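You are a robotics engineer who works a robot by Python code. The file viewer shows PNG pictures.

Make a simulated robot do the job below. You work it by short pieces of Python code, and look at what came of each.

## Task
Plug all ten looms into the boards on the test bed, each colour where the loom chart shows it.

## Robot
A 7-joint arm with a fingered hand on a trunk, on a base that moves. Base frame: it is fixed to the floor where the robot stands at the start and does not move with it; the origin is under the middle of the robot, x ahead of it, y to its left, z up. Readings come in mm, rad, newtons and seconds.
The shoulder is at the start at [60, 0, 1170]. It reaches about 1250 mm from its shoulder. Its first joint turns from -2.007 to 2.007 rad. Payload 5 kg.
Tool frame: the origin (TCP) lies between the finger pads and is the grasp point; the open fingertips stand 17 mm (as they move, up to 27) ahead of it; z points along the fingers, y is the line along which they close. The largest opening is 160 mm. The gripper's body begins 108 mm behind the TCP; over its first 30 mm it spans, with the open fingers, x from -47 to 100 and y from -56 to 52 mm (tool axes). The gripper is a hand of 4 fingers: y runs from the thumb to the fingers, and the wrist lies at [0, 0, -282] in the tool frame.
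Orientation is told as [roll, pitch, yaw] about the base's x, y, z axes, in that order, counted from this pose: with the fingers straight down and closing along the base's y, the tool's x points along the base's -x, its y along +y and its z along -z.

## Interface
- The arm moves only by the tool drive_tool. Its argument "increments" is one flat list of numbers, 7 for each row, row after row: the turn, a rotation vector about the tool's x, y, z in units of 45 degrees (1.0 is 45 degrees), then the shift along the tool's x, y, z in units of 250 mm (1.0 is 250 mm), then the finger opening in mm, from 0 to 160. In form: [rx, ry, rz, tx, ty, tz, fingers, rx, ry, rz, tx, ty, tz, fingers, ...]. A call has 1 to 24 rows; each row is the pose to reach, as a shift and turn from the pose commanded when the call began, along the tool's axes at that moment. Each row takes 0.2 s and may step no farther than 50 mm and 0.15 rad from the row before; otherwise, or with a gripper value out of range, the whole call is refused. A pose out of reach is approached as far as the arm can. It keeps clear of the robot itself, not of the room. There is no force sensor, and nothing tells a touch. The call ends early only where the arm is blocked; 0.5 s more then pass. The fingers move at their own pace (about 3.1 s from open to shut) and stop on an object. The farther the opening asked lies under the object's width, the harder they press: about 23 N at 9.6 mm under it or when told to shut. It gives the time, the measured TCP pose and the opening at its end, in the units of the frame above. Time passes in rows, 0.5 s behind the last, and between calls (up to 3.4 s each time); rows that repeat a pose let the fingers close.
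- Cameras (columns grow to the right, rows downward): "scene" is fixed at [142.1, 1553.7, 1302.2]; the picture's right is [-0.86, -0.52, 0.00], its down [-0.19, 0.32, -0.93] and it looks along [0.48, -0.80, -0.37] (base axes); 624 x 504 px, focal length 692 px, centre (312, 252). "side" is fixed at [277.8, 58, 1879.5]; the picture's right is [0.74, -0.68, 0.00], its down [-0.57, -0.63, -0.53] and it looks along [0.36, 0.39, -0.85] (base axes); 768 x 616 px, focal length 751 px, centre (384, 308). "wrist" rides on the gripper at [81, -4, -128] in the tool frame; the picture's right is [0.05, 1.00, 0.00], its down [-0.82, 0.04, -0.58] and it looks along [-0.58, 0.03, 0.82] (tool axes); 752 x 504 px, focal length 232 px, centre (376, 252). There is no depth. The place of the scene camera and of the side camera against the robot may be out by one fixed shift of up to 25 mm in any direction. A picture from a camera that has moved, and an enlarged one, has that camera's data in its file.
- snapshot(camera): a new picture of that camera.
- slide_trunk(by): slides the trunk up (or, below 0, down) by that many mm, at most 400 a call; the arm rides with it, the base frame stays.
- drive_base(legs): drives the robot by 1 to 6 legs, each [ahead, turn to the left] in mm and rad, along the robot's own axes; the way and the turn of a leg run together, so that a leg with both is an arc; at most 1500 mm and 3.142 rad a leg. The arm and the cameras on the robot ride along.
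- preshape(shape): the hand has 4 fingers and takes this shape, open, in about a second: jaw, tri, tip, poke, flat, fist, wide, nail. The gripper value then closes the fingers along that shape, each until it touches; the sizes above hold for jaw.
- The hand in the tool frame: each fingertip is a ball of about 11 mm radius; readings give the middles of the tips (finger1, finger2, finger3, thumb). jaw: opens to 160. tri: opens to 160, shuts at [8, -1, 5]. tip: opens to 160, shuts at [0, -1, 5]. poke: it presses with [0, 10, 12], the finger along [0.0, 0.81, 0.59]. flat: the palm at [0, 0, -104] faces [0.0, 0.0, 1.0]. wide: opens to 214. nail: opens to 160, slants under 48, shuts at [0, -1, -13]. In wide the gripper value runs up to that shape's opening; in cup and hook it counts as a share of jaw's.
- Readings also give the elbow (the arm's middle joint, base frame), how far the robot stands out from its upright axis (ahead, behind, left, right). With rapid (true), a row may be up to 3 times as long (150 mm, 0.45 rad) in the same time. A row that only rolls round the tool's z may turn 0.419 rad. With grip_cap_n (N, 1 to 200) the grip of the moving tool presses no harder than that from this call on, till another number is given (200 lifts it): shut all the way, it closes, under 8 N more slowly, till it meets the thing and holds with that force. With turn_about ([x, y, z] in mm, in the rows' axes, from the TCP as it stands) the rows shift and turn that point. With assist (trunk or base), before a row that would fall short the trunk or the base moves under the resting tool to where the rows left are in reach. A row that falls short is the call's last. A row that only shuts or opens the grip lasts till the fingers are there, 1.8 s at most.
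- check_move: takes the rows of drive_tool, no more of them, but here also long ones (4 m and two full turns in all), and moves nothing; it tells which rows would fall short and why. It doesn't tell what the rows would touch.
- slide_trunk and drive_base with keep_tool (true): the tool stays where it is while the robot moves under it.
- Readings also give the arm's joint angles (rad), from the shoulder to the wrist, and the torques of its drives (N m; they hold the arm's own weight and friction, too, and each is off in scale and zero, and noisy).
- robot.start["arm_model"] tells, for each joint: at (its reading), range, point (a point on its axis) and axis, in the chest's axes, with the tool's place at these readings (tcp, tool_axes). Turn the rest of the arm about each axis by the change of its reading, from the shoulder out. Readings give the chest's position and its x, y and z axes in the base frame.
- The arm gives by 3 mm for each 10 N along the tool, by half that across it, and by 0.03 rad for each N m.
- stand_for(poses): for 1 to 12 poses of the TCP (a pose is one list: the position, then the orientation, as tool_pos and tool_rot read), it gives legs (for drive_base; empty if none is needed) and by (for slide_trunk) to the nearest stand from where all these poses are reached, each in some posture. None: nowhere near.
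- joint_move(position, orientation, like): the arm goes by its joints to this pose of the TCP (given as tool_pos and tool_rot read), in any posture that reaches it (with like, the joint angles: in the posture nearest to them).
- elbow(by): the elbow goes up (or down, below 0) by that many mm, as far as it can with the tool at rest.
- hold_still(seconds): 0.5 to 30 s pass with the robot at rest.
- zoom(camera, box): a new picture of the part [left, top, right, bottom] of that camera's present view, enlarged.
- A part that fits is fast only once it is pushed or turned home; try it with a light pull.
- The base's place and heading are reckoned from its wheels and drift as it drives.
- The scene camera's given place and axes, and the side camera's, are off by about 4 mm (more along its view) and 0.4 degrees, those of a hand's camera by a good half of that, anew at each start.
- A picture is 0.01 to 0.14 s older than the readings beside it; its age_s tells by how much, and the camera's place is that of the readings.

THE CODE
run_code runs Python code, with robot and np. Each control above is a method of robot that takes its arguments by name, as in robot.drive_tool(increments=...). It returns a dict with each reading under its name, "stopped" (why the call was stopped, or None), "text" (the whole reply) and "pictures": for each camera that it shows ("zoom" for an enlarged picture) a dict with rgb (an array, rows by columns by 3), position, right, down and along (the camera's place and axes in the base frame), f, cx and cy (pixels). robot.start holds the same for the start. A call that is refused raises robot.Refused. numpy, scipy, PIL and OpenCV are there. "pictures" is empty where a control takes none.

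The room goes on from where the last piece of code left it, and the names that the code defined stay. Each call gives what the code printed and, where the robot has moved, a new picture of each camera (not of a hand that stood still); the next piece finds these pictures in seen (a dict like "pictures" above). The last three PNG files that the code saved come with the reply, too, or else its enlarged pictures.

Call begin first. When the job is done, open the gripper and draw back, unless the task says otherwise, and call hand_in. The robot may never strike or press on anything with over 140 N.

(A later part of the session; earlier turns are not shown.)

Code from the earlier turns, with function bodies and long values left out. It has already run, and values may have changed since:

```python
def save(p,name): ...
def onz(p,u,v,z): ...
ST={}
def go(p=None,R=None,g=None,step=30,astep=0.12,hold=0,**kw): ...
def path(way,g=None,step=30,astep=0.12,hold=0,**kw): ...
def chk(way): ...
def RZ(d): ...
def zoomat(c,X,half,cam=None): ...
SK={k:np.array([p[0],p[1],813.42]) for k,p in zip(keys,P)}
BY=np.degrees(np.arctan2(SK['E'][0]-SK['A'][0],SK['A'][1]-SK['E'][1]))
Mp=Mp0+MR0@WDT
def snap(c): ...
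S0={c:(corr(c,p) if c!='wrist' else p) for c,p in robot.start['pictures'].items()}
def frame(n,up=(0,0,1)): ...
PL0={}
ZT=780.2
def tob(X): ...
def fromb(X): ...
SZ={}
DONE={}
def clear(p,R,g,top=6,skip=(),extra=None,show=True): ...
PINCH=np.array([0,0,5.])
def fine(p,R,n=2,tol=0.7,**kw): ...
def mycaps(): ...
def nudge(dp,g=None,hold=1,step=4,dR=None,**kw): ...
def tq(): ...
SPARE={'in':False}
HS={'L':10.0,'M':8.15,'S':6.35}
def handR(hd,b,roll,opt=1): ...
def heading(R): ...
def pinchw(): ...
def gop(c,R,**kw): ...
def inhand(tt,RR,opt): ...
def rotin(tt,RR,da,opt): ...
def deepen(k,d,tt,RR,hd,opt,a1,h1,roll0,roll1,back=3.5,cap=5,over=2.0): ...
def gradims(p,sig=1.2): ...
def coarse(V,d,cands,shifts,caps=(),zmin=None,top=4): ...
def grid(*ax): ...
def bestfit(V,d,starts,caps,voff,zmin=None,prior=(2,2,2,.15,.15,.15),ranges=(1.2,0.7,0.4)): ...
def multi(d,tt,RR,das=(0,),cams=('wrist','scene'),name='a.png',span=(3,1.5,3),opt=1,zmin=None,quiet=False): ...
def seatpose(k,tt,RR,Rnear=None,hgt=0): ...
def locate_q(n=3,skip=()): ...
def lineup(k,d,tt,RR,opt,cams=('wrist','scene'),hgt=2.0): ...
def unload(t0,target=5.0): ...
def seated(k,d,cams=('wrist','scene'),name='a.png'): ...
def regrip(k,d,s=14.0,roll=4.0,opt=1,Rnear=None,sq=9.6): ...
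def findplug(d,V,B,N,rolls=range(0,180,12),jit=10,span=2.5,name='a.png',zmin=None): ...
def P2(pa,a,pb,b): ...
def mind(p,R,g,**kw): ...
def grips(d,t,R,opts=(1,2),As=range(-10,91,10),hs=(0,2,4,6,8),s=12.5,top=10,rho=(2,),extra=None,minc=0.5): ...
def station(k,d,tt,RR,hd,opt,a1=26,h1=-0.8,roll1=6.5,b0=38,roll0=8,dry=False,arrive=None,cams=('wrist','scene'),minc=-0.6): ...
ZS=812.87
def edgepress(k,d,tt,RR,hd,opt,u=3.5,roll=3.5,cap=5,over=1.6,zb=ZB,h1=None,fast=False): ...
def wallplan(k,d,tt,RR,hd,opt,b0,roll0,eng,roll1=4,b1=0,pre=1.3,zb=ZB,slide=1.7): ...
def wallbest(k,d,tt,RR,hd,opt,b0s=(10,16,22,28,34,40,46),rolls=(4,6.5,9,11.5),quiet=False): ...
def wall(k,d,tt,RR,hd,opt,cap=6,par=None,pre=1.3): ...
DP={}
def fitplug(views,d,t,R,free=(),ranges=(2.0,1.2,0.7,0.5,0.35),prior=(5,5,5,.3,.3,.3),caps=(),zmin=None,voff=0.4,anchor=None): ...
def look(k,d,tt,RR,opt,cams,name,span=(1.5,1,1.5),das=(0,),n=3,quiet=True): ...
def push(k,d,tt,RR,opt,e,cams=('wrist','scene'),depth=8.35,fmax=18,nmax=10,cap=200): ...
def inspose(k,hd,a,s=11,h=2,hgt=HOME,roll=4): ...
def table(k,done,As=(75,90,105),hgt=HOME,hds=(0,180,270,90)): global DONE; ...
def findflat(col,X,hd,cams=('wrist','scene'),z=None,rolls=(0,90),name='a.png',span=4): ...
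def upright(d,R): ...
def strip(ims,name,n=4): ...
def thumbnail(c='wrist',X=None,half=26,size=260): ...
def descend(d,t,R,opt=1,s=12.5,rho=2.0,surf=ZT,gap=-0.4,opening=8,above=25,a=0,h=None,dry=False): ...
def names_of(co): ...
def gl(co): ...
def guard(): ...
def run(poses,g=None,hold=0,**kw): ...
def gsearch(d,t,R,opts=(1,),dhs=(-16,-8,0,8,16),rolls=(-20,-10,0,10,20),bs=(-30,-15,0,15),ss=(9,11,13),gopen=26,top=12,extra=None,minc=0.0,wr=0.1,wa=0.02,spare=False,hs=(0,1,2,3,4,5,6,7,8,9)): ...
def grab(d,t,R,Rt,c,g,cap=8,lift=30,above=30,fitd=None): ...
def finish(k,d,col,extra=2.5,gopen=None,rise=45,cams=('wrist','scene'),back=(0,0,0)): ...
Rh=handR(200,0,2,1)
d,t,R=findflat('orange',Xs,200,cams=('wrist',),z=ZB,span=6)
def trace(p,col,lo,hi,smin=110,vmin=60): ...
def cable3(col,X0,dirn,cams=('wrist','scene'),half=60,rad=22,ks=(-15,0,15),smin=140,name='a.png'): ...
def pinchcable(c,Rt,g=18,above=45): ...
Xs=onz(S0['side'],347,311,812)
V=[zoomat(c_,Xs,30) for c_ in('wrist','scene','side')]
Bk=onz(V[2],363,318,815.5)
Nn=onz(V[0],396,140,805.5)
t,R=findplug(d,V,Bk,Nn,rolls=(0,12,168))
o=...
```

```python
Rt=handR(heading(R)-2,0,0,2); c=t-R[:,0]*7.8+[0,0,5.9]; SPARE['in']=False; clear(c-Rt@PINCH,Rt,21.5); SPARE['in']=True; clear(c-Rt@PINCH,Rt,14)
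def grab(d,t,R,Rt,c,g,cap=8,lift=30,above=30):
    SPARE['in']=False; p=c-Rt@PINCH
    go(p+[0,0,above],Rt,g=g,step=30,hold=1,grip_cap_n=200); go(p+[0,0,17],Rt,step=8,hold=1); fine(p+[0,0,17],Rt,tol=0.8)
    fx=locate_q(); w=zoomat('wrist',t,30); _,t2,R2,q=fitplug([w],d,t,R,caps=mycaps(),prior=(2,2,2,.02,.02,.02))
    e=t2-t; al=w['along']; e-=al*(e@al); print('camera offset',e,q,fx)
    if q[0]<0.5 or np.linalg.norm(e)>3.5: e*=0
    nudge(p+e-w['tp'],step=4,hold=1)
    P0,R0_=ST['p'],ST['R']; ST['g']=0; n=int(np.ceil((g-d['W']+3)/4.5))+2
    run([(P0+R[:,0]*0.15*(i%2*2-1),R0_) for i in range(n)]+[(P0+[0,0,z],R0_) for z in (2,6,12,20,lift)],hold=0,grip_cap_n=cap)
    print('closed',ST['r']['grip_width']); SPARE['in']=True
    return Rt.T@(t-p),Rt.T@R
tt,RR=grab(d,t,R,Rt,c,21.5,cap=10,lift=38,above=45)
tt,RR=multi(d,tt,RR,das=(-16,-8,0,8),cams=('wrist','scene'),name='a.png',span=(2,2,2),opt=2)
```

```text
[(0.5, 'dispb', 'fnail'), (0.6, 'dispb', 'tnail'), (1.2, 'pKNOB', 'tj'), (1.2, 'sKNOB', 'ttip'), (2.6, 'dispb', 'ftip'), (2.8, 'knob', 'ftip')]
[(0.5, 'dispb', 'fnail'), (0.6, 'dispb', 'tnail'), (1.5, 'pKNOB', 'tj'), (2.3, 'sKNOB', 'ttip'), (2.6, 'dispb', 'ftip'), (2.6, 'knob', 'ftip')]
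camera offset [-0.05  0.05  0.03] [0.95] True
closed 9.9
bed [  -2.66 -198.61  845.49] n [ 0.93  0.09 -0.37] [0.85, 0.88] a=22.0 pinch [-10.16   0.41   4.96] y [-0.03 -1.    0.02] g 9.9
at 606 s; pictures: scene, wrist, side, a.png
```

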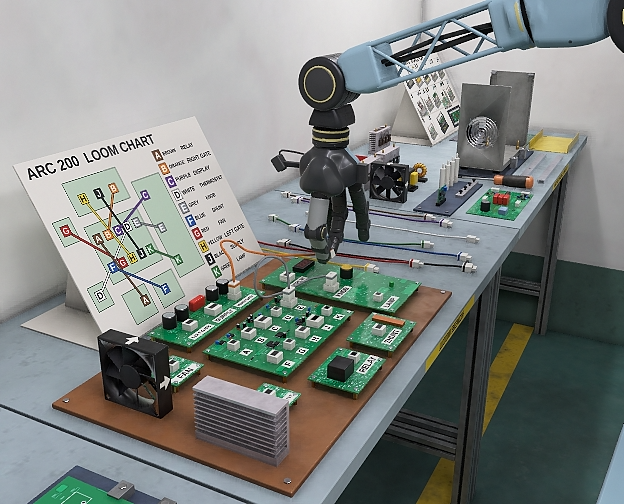

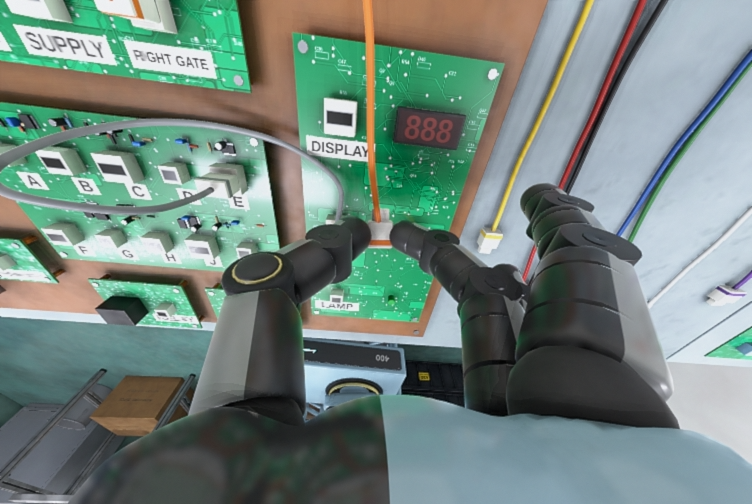

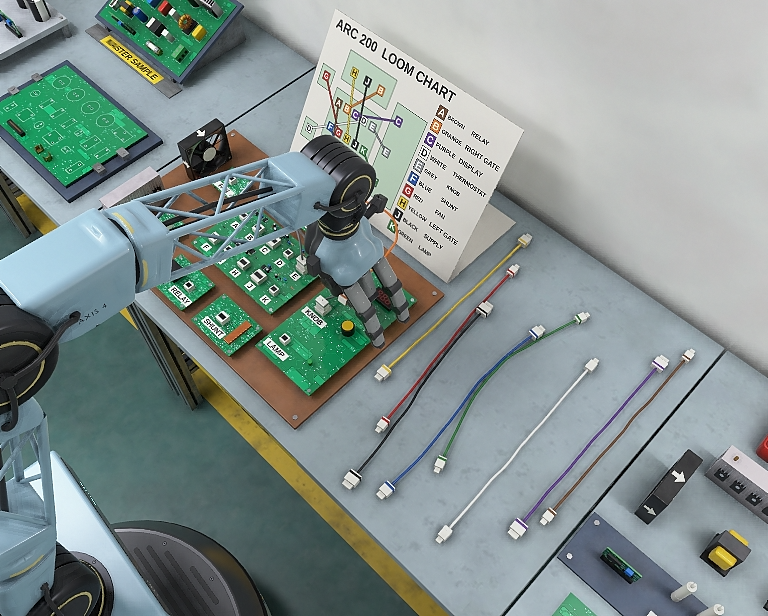

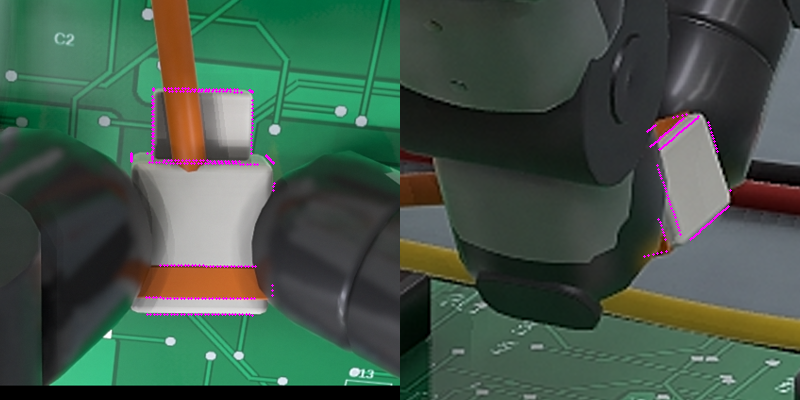

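```python
def press(k,d,tt,RR,hd,opt,h1=0.8,ds=1.5,roll=3.5,cap=4,over=1.2,a1=None,fwd=None,via=None):
    """lay the held plug flat on the socket top and slide the pads down its sides"""
    a0,pin=inhand(tt,RR,opt); n=RZ(hd)[:,0]; Ra=handR(hd,-a0,roll,opt); Rb=Ra if a1 is None else handR(hd,-a1,roll,opt)
    if fwd is None: fwd=max(-0.5,min(2.5,d['L']+pin[0]-HS[SZ[k]]))
    c=SK[k]+n*fwd; c[2]=ZS+d['T']/2; SPARE['in']=True
    while mind(c-n*ds+[0,0,h1]-Rb@PINCH,Rb,d['W']-2,skip=('s'+k,))[0]<0.2 and h1<pin[2]: h1+=0.4
    print('h1 %.1f'%h1,end=' '); clear(c-n*ds+[0,0,h1]-Rb@PINCH,Rb,d['W']-2,top=3)
    way=(via or [])+[(c+[0,0,pin[2]+22]-Ra@PINCH,Ra)]; s=chk(way+[(c-Rb@PINCH,Rb)]); assert s.startswith('every'),s
    path(way,step=22); gop(c+[0,0,pin[2]+4],Ra,step=7,hold=1); assert ST['r']['grip_width']>3
    locate_q(2,skip=(k,)); w=snap('wrist'); ow=w['tp']-ST['p']
    gop(c+[0,0,pin[2]]-ow,Ra,step=3,hold=0,g=0,grip_cap_n=cap)
    gop(c-n*ds+[0,0,h1-over]-ow,Rb,step=1.1,astep=0.04,hold=2); print('g',ST['r']['grip_width'],'h',(pinchw()+ow-c)[2].round(1))
    nudge([0,0,2],hold=1,grip_cap_n=14); nudge([0,0,14],step=5,hold=1)
    RR=Rb.T@frame(n); return PINCH+RR@[-pin[0]+ds*0.5,0,-h1],RR
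tt,RR=press('LAMP',d,tt,RR,BY,2,ds=2.0,via=[(fromb([-60,-190,870]),ST['R'])])
tt,RR=multi(d,tt,RR,das=(-8,0,8),cams=('wrist','scene'),name='b.png',span=(2.5,1.5,2.5),opt=2)
tt,RR=wall('LAMP',d,tt,RR,BY,2)
DP.update(r=np.linalg.norm(tt-RR[:,0]*9-Mp),s=0.4)
try: tt,RR=multi(d,tt,RR,das=(-12,-6,0,6),cams=('wrist','scene'),name='a.png',span=(2.5,1.5,2.5),opt=2)
finally: DP.clear()
```

```text
h1 0.8 [(0.4, 'dispb', 'tnail'), (1.2, 'dispb', 'sp-30'), (2.3, 'sLAMP', 'ttip')]
g 10.3 h 1.4
bed [-108.36 -164.55  831.54] n [1.   0.03 0.  ] [0.79, 0.31] a=21.8 pinch [-10.87   0.52   1.2 ] y [-0.03 -1.    0.07] g 9.4
wall (40, 6.5, 2.8, (4.6, 'dispb', 'sp30'), 2.8, 57)
wall (46, 6.5, 2.8, (3.3, 'dispb', 'sp30'), 2.8, 63)
bed [-130.86 -165.98  834.32] n [-0.08 -0.03 -1.  ] [0.32, 0.91] a=94.7 pinch [-10.42   0.49   2.21] y [-0.04 -1.    0.02] g 9.0
at 626 s; pictures: scene, wrist, side, b.png, a.png
```

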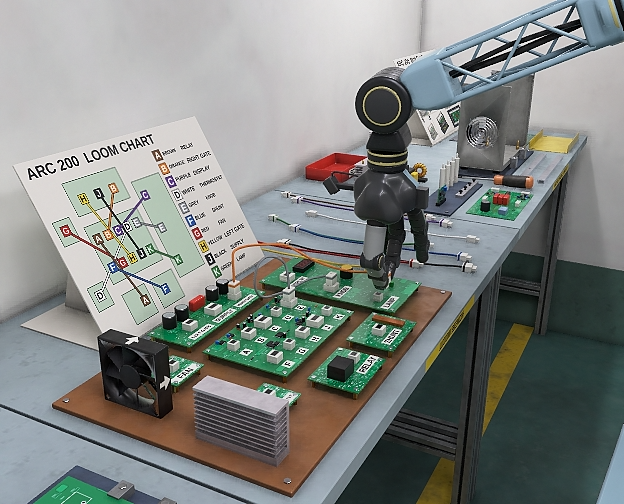

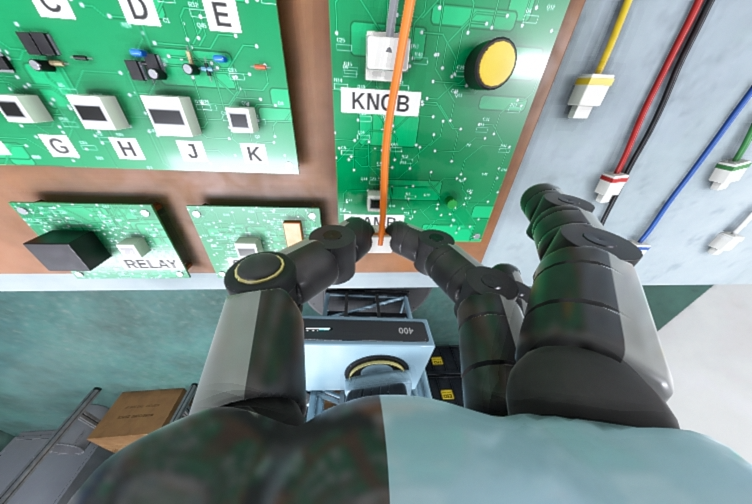

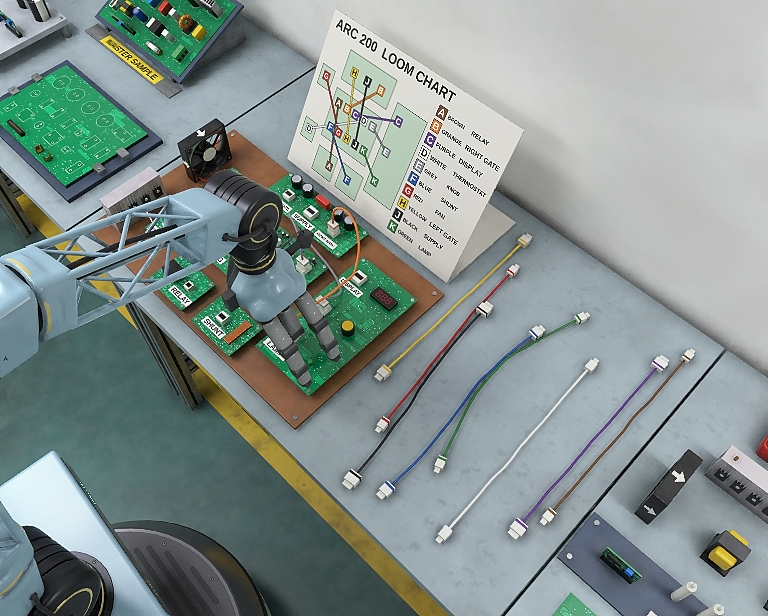

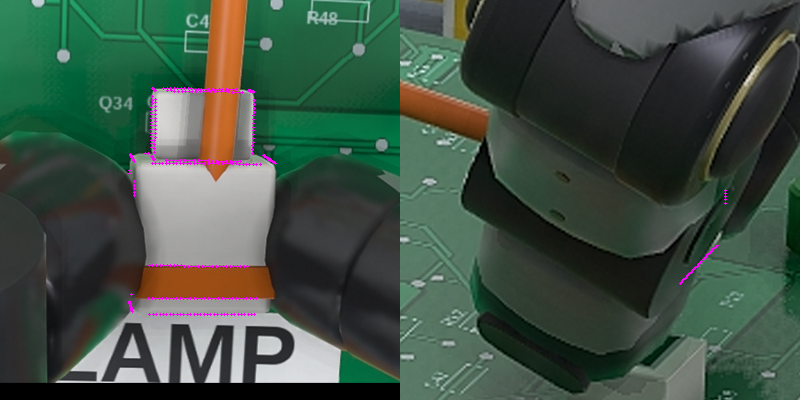

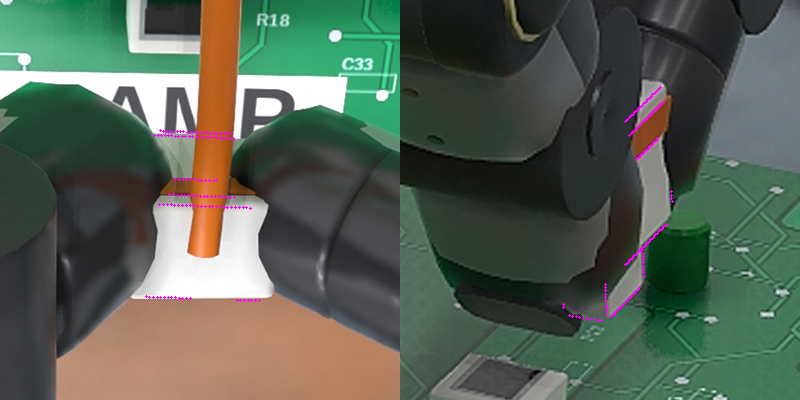

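```python
pe,Re=seatpose('B',tt,RR,hgt=42); SPARE['in']=True
clear(pe-[0,0,42.5],Re,10,skip=('sB',))
way=[(fromb([-120,-150,915]),ST['R']),(fromb([-60,-20,950]),Re),(fromb([-25,50,940]),Re),(pe+[-5,8,30],Re),(pe,Re)]
s=chk(way); assert s.startswith('every'),s
path(way,step=16,hold=2)
save(zoomat('scene',fromb([30,0,850]),140),'a.png')
```

```text
[(1.7, 'far', 'tnail'), (2.7, 'mid', 'spn-30'), (2.9, 'far', 'fnail'), (5.3, 'mid', 'sp-30'), (5.9, 'mainb', 'tnail'), (7.3, 'mainb', 'fnail')]
at 632 s; pictures: scene, wrist, side, a.png
```

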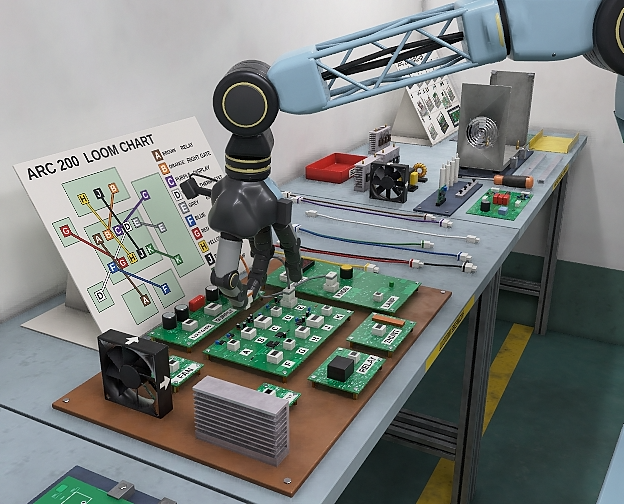

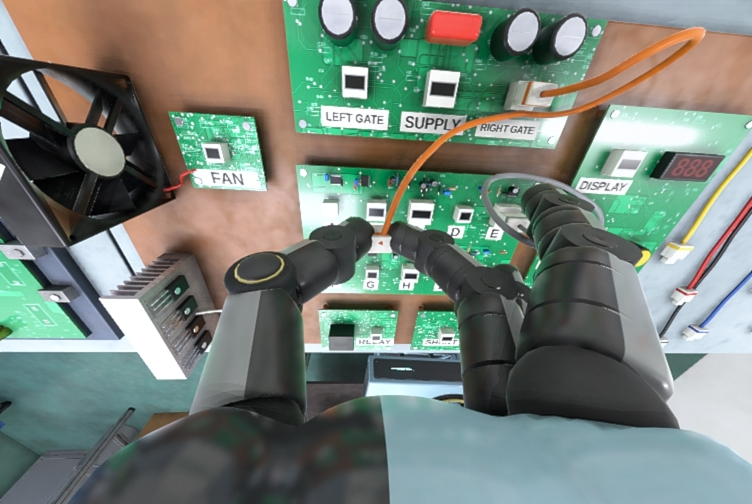

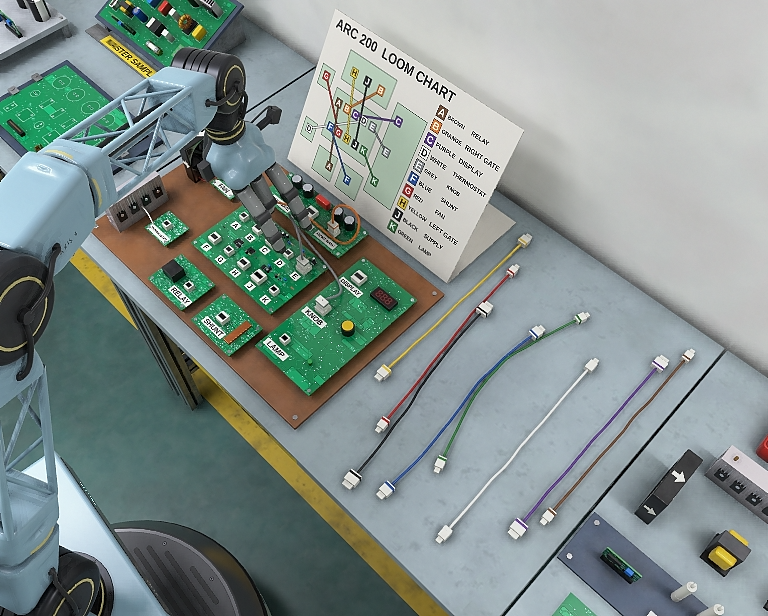

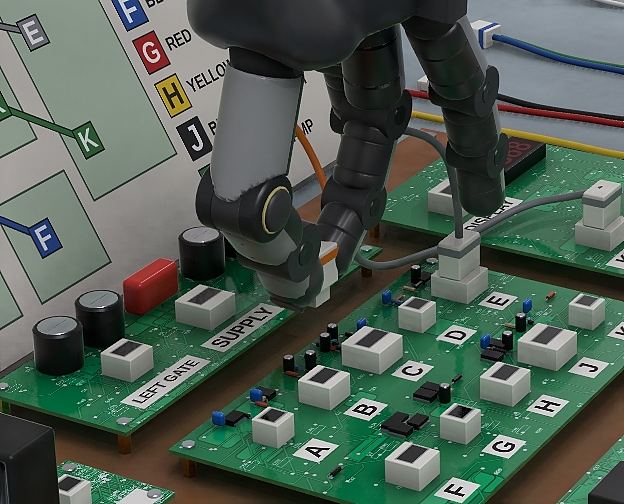

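```python
pe,Re=seatpose('B',tt,RR,hgt=12)
go(pe,Re,step=8,hold=1,grip_cap_n=200)
tt,RR,e=lineup('B',d,tt,RR,2)
SPARE['in']=True; clear(ST['p']+[0,0,-8.6-e[2]],ST['R'],9,skip=('sB',))
```

```text
nose [-1.7   2.21  4.69] turn [0.9 0.3 0.9] [0.56, 0.9] a 95 s 9.2 h 1.7 g 8.1 fix 3
nose [-0.2   0.05  1.94] turn [ 0.2 -0.1 -0.1] [0.59, 0.92] a 95 s 9.0 h 1.6 g 8.1 fix 3
[(1.5, 'far', 'tnail'), (2.9, 'far', 'fnail'), (3.2, 'mid', 'spn-30'), (4.4, 'far', 'ttip'), (4.7, 'mainb', 'tnail'), (5.4, 'mid', 'sp-30')]
at 634 s; pictures: scene, wrist, side, a.png
```

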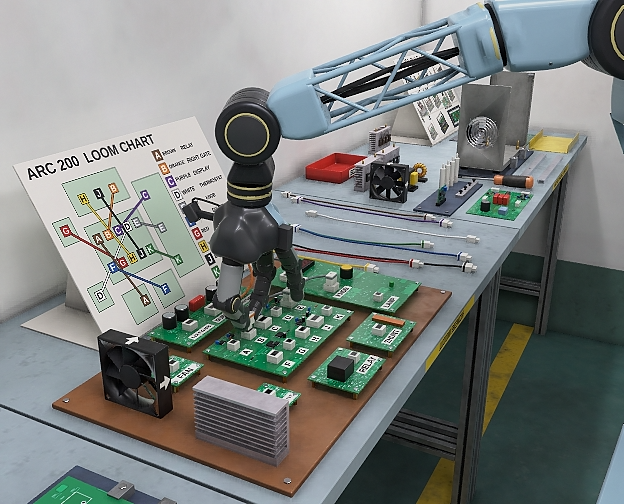

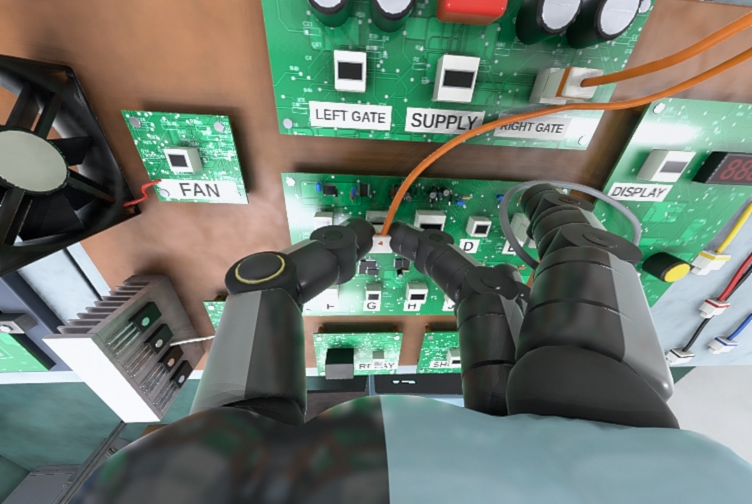

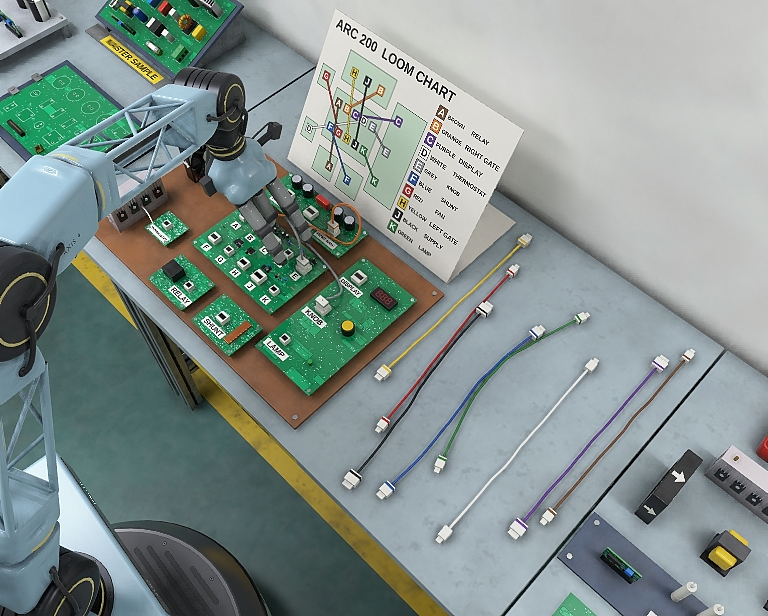

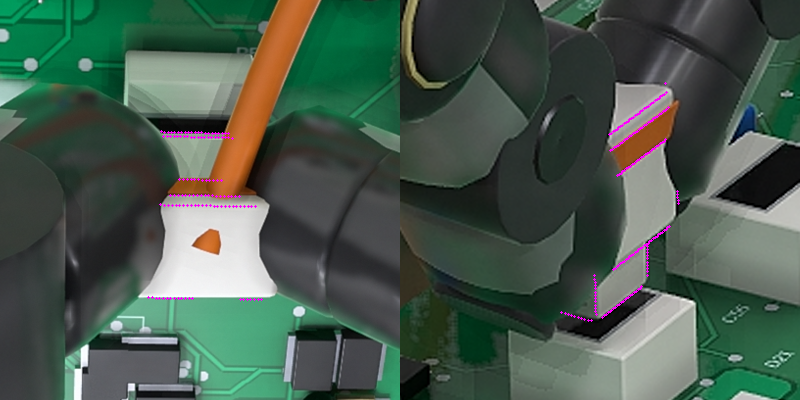

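```python
tt,RR,e=push('B',d,tt,RR,2,e)
```

```text
nose [ 0.47 -0.79 -0.59] turn [-0.4  0.2 -1.8] [0.47, 0.89] a 95 s 9.2 h 1.5 g 8.1 fix 3
    F [0. 1. 1.] cmd 3.0
nose [ 0.23 -0.6  -1.73] turn [-0.4  0.5 -1.2] [0.64, 0.88] a 96 s 8.9 h 1.6 g 8.1 fix 3
    F [ 1. -2.  2.] cmd 5.2
nose [ 0.26 -0.48 -2.68] turn [-0.7  0.6 -0.9] [0.65, 0.9] a 96 s 8.7 h 1.6 g 8.2 fix 3
    F [ 1. -1.  4.] cmd 7.4
nose [ 0.15 -0.03 -3.94] turn [ 0.6 -0.1 -0.4] [0.6, 0.96] a 95 s 8.4 h 1.5 g 8.5 fix 3
    F [ 1. -1.  8.] cmd 10.4
nose [ 0.25 -0.3  -7.57] turn [ 0.2  0.5 -0.6] [0.66, 0.85] a 96 s 8.5 h 1.6 g 8.5 fix 3
    F [ 1. -1.  6.] cmd 13.4
nose [-0.72  0.69 -8.4 ] turn [0.8 2.  1. ] [0.56, 0.87] a 97 s 8.2 h 1.9 g 8.6 fix 3
    F [ 1. -1. 11.] cmd 16.4
at 639 s; pictures: scene, wrist, side, b.png
```

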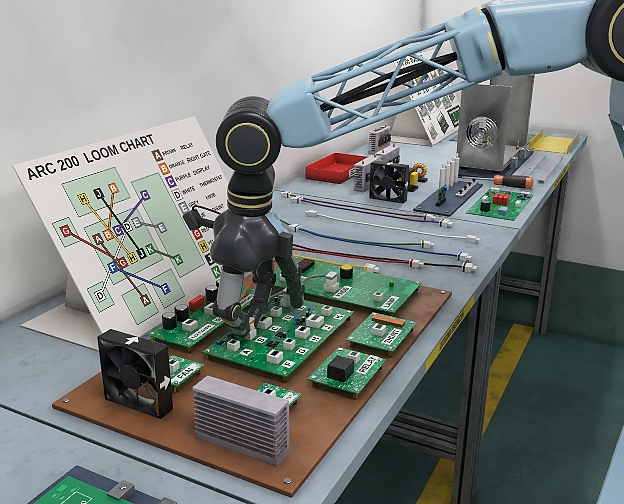

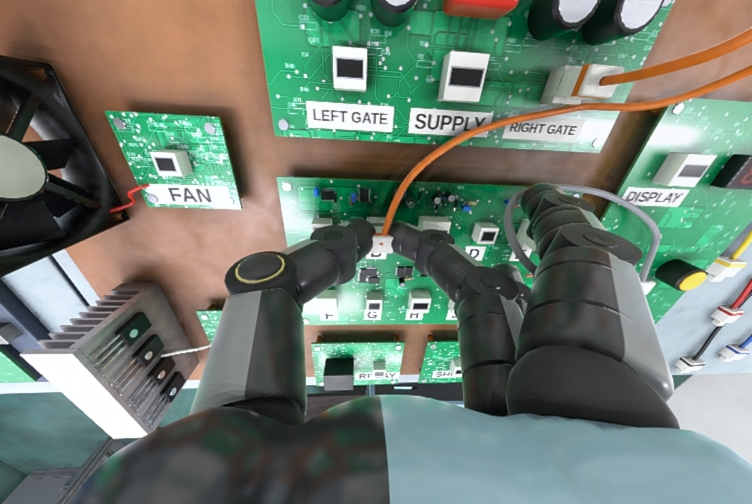

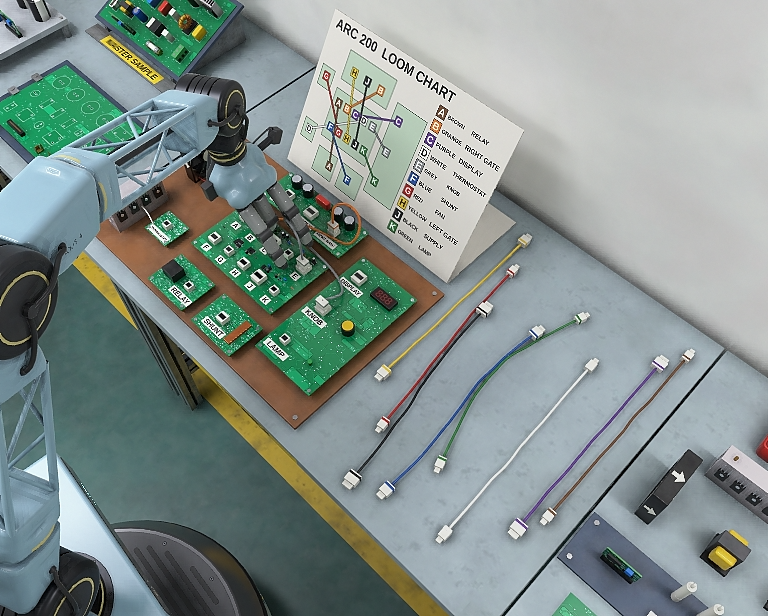

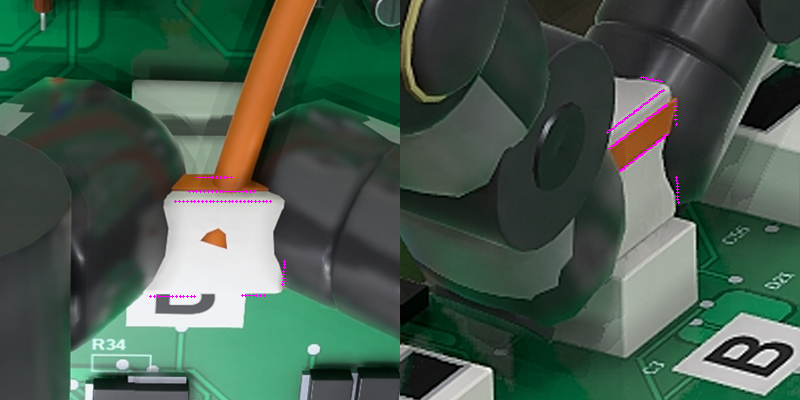

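```python
e=finish('B',d,'orange',extra=2.0,rise=50)
nudge([0,0,45],step=10,hold=1)
save(zoomat('scene',fromb([30,-50,840]),150),'b.png')
```

```text
press [ 1.  2. 14.] unload [-0. -1.  6.]
B shoulder [ 0.27 -0.02 -0.55] turn [-0.3 -0.7  0.4] [0.72, 0.98]
at 648 s; pictures: scene, wrist, side, a.png, b.png
```

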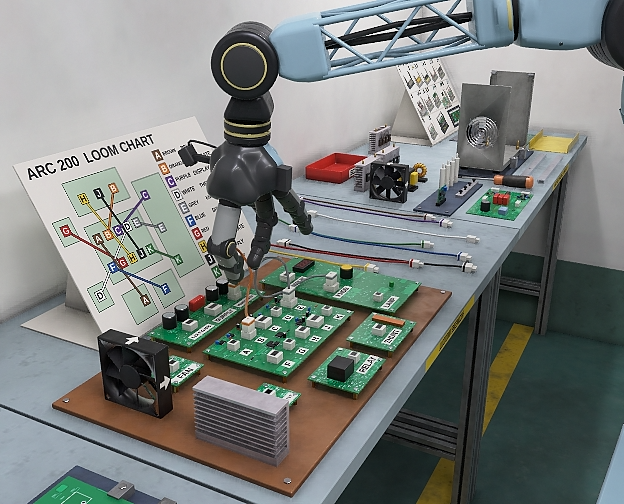

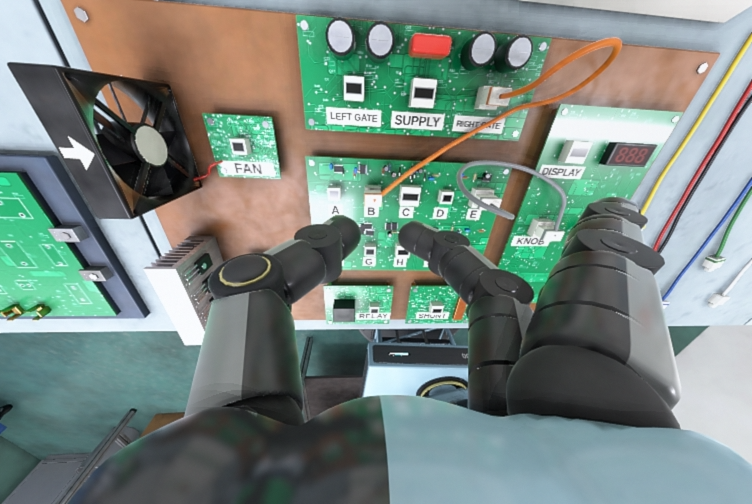

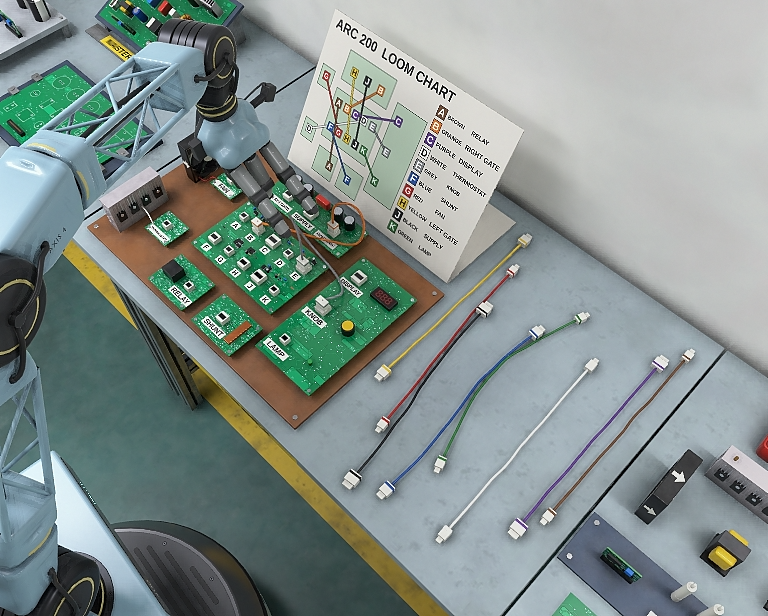

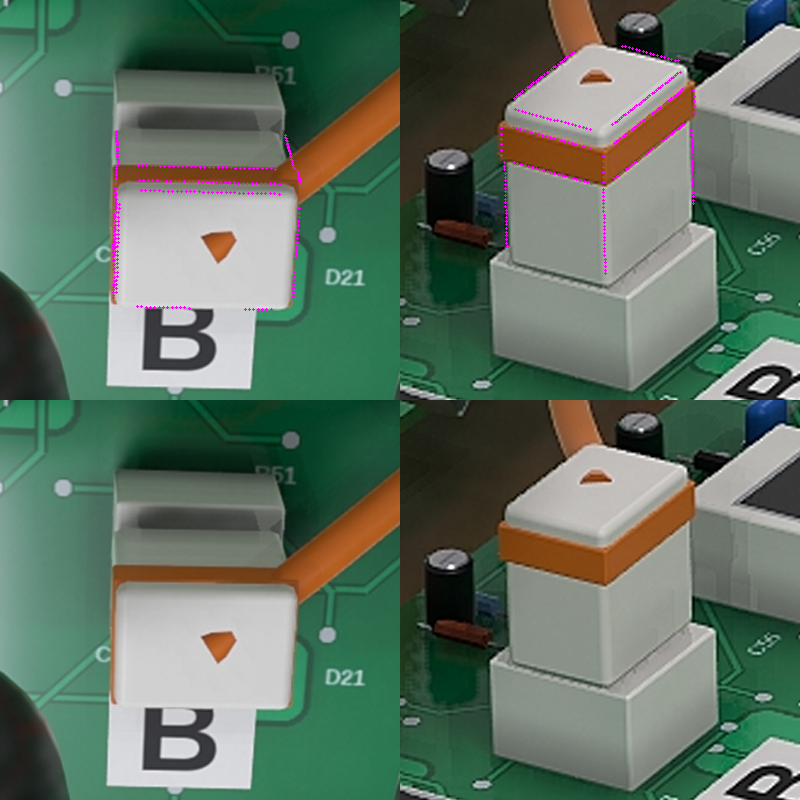

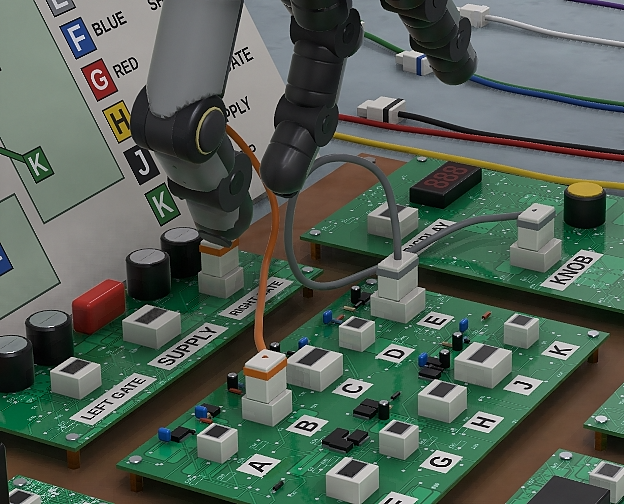

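```python
for k in 'A C D F G H J K RELAY SHUNT SUPPLY LGATE FAN THERMO DISPLAY LAMP'.split(): table(k,list(DONE),As=(60,75,90,105,120))
far={'yellow':(524,241),'red':(513,271),'black':(484,310),'blue':(536,332),'green':(583,318),'white':(591,365),'purple':(659,363),'brown':(688,355)}
for c_,uv in far.items():
    X=onz(S0['side'],*uv,786); s=chk([(X+[0,0,100],handR(184,0,2,1)),(X+[0,0,13],handR(184,0,2,1))]); print(c_,X.round(0),s[:230].split('fingertips')[0])
```

```text
A        0:a90 -3.0 pB/ttip             | 180:a90 -3.2 pB/ftip           | 270:a90 1.4 far/fnail          | 90:a90 -0.6 far/tnail         
C        0:a90 -5.5 pB/ftip             | 180:a90 -6.0 pB/ttip           | 270:a90 1.4 far/fnail          | 90:a90 -0.6 far/tnail         
D        0:a90 -4.5 pE/ttip             | 180:a90 -4.2 pE/ftip           | 270:a105 -3.2 pRGATE/sp-30     | 90:a90 -0.6 far/tnail         
F        0:a90 6.3 mainb/tnail          | 180:a90 6.3 mainb/tnail        | 270:a90 6.5 mainb/tnail        | 90:a60 5.0 mainb/tnail        
G        0:a90 6.4 mainb/tnail          | 180:a90 6.4 mainb/tnail        | 270:a90 4.3 mid/ftip           | 90:a105 -0.9 mid/tnail        
H        0:a90 4.5 sJ/ttip              | 180:a90 6.3 mainb/tnail        | 270:a90 4.3 mid/ftip           | 90:a90 -0.6 mid/tnail         
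J        0:a90 5.9 sK/ttip              | 180:a90 4.5 sH/ttip            | 270:a90 4.3 mid/ftip           | 90:a90 -0.6 mid/tnail         
K        0:a90 6.4 mainb/tnail          | 180:a60 -1.0 dispb/spn-30      | 270:a90 6.5 mainb/tnail        | 90:a90 0.5 mid/tnail          
RELAY    0:a90 -0.5 relay/ftip          | 180:a90 -1.7 relay/ttip        | 270:a90 6.2 sH/spn-30          | 90:a90 6.5 relb/tnail         
SHUNT    0:a90 6.3 shb/tnail            | 180:a90 6.3 shb/tnail          | 270:a90 6.2 sJ/spn30           | 90:a90 6.5 shb/tnail          
SUPPLY   0:a90 6.2 supb/tnail           | 180:a90 6.2 supb/tnail         | 270:a90 -11.5 chart/spn30      | 90:a105 -2.9 pB/sp-30         
LGATE    0:a90 6.3 supb/tnail           | 180:a75 3.4 cap-46/spn30       | 270:a90 -11.5 chart/spn30      | 90:a75 -4.9 cap70/ttip        
FAN      0:a60 -12.5 fan/sp30           | 180:a90 -16.6 fan/tprox        | 270:a90 6.5 fanb/tnail         | 90:a90 6.5 fanb/tnail         
THERMO   0:a90 -15.9 hs/sp-30           | 180:a105 0.5 hs/tprox          | 270:a90 6.5 thb/tnail          | 90:a90 6.5 thb/tnail          
DISPLAY  0:a105 -3.1 pRGATE/spn-30      | 180:a90 6.2 dispb/tnail        | 270:a90 6.5 dispb/tnail        | 90:a90 6.5 dispb/tnail        
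LAMP     0:a90 6.4 dispb/tnail          | 180:a90 6.4 dispb/tnail        | 270:a90 6.5 dispb/tnail        | 90:a90 6.5 dispb/tnail        
yellow [1030.  517.  786.] would fall short: row 2, 3 (row 2: the arm is stretched; short by 92.0 mm and 0.017 rad; the last pose is in reach with the trunk moved by 150.0 mm; with assist the robot looks for a place from which the rows are in reach)
fingert
red [966. 485. 786.] would fall short: row 2 (row 2: the arm is stretched; short by 10.0 mm and 0.0 rad; another posture of the arm reaches the last pose; with assist the robot looks for a place from which the rows are in reach)

black [869. 463. 786.] every row is in reach

blue [903. 374. 786.] every row is in reach

green [983. 339. 786.] would fall short: row 2, 3 (row 2: the arm is stretched; short by 66.0 mm and 0.0 rad; the last pose is in reach with the trunk moved by 50.0 mm; with assist the robot looks for a place from which the rows are in reach)

white [923. 272. 786.] would fall short: row 2 (row 2: the arm is stretched; short by 9.0 mm and 0.0 rad; another posture of the arm reaches the last pose; with assist the robot looks for a place from which the rows are in reach)

purple [1008.  200.  786.] would fall short: row 2, 3 (row 2: the arm is stretched; short by 156.0 mm and 0.017 rad; no clear posture reaches the last pose from here; it does with the base 200.0 mm ahead and 0.0 to the left; with assist the robot looks for 
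brown [1056.  177.  786.] would fall short: row 2, 3 (row 2: the arm is stretched; short by 223.0 mm and 0.017 rad; no clear posture reaches the last pose from here; it does with the base 200.0 mm ahead and 0.0 to the left and the trunk moved by 150.0; wit
at 648 s; pictures: scene, wrist, side
```

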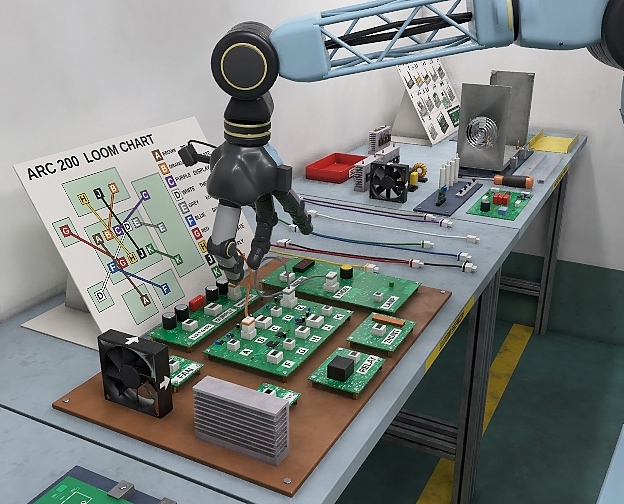

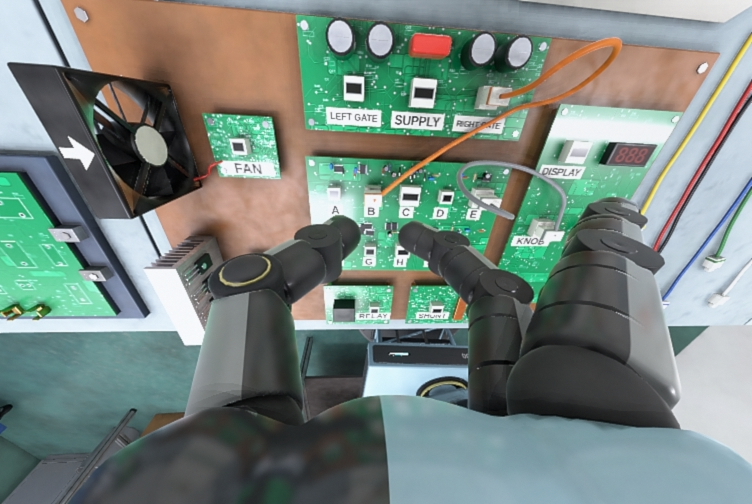

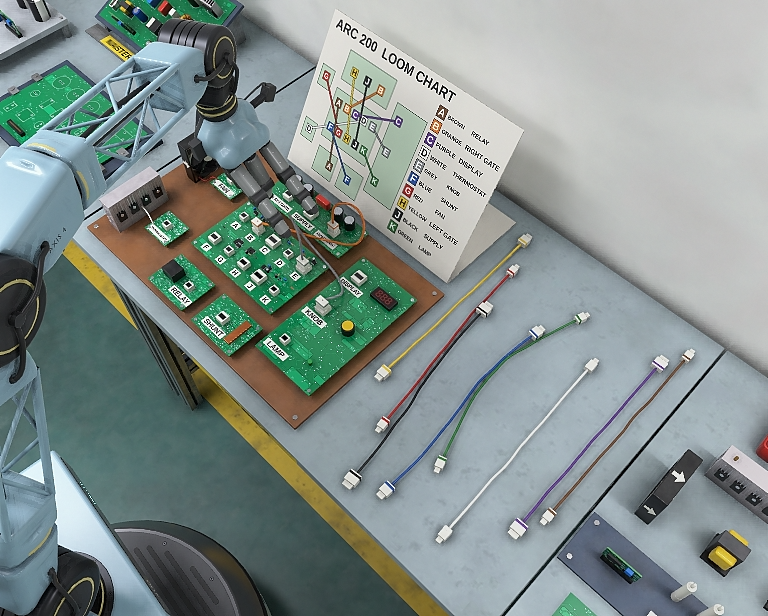

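```python
def above(X,hd,opt=1,h=65,g=28,hi=930,step=35):
    """travel at a safe height to above X"""
    Rh=handR(hd,0,2,opt); P=ST['p']; Xt=np.array(X,float)+[0,0,h]; z=max(hi,Xt[2]); way=[]
    if np.linalg.norm((P-Xt)[:2])>60:
        if P[2]<z-5: way.append((np.r_[P[:2],z],ST['R']))
        y0=np.degrees(np.arctan2(ST['R'][1,0],ST['R'][0,0]))+180; y1=np.degrees(np.arctan2(Rh[1,0],Rh[0,0]))+180
        f=lambda y:(y-100)%360+100
        ym=(f(y0)+f(y1))/2
        way+=[(np.r_[(P+Xt)[:2]/2,z],handR(ym,0,2,1)),(np.r_[Xt[:2],z],Rh)]
    way.append((Xt,Rh)); s=chk(way); assert s.startswith('every'),s
    SPARE['in']=False; path(way,g=g,step=step,hold=1,grip_cap_n=200)
def flatpick(d,t,R,opt=1,surf=ZT,cap=7,lift=25,s=12.5):
    p,Rt=descend(d,t,R,opt=opt,s=s,surf=surf,opening=7)
    P0,R0_=ST['p'],ST['R']; ST['g']=0
    run([(P0+R[:,0]*0.15*(i%2*2-1),R0_) for i in range(5)]+[(P0+[0,0,z],R0_) for z in (1.5,5,11,18,lift)],hold=0,grip_cap_n=cap)
    SPARE['in']=True; print('closed',ST['r']['grip_width'])
    return Rt.T@(t-p),Rt.T@R
X=np.r_[PL0['purple'][0][:2],786.]; print(X)
above(X,184)
d,t,R=findflat('purple',X,184,cams=('wrist','scene'),span=6)
```

```text
[637.08 173.17 786.  ]
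[629.97 169.5  786.11] bed [ -94.11 -630.74  786.11] heading -175 slant 0 roll -0 W 20.15 [0.99, 0.95]
at 653 s; pictures: scene, wrist, side, a.png
```

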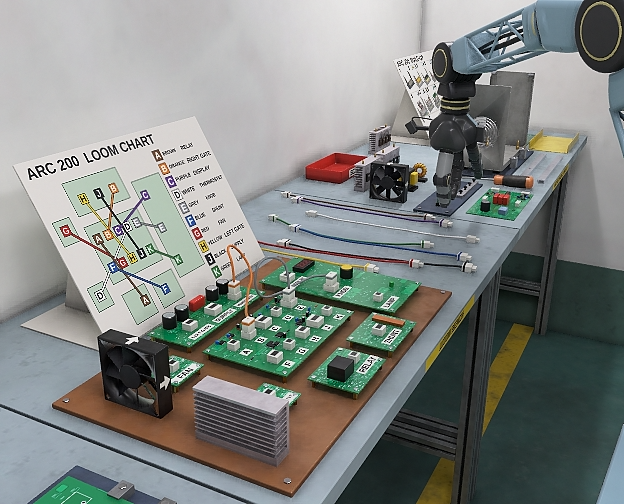

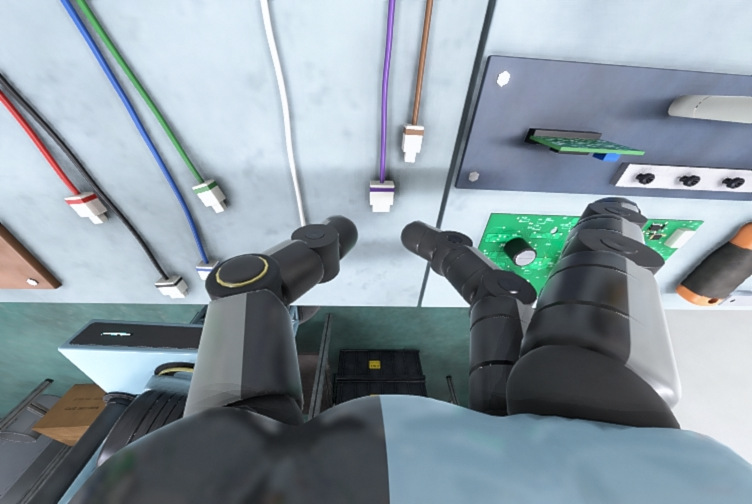

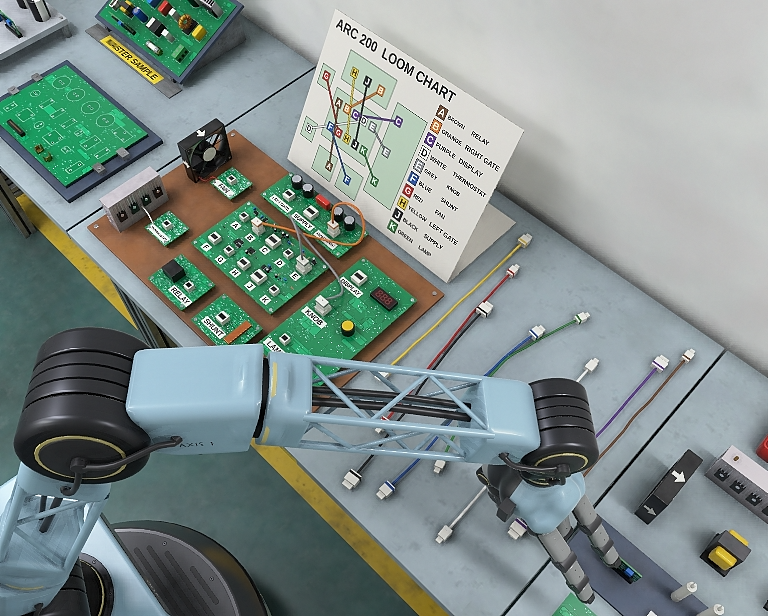

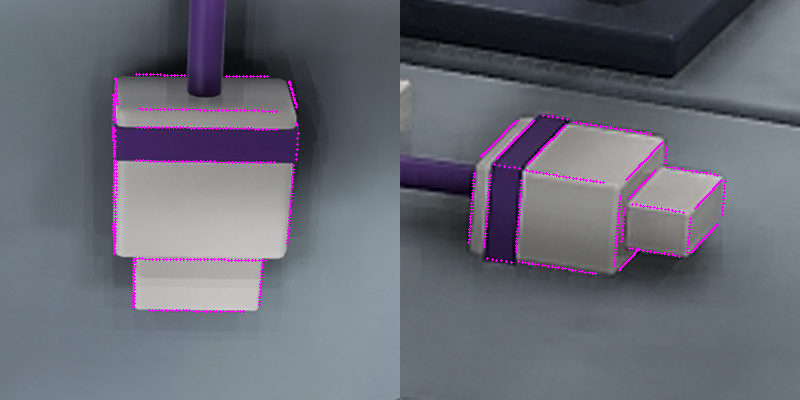

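```python
def turnto(hd,opt,z=None,g=None,step=35):
    f=lambda R_:(np.degrees(np.arctan2(R_[1,0],R_[0,0]))+180-100)%360+100
    Rh=handR(hd,0,2,opt); y0,y1=f(ST['R']),f(Rh); P=ST['p'].copy(); way=[]
    if z is not None: P[2]=z; way.append((P,ST['R']))
    n=int(np.ceil(abs(y1-y0)/80)); way+=[(P,handR(y0+(y1-y0)*i/n,0,2,1)) for i in range(1,n)]+[(P,Rh)]
    s=chk(way); assert s.startswith('every'),s
    path(way,g=g,step=step,astep=0.14)
go(np.array([630,215,920.]),ST['R']); turnto(185,2)
tt,RR=flatpick(d,t,R,opt=2)
Rh=ST['R']; z0=ST['p'][2]-25
path([(np.array([600,180,835.]),Rh),(np.array([505,190,880.]),Rh),(np.array([518,190,830.]),Rh),(np.array([524,190,z0+3]),Rh)],step=16,hold=0); print(ST['r']['grip_width'])
nudge([0,0,0],g=30,hold=2,grip_cap_n=200); SPARE['in']=False; nudge([0,0,60],step=15,hold=1)
```

```text
Traceback (most recent call last):
  File "code130", line 8, in <module>
    go(np.array([630,215,920.]),ST['R']); turnto(185,2)
                                          ~~~~~~^^^^^^^
  File "code130", line 6, in turnto
    s=chk(way); assert s.startswith('every'),s
                       ~~~~~~~~~~~~^^^^^^^^^
AssertionError: would fall short: row 6 (row 6: joint 6, 7 at its end (1 is at the shoulder); short by 1.0 mm and 0.209 rad; another posture of the arm reaches the last pose; with assist the robot looks for a place from which the rows are in reach)
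fingertips at the last pose, as now bent (base frame): [[590.0, 333.0, 937.0], [628.0, 239.0, 914.0], [650.0, 339.0, 938.0], [632.0, 187.0, 913.0]]
at 654 s; pictures: scene, wrist, side
```

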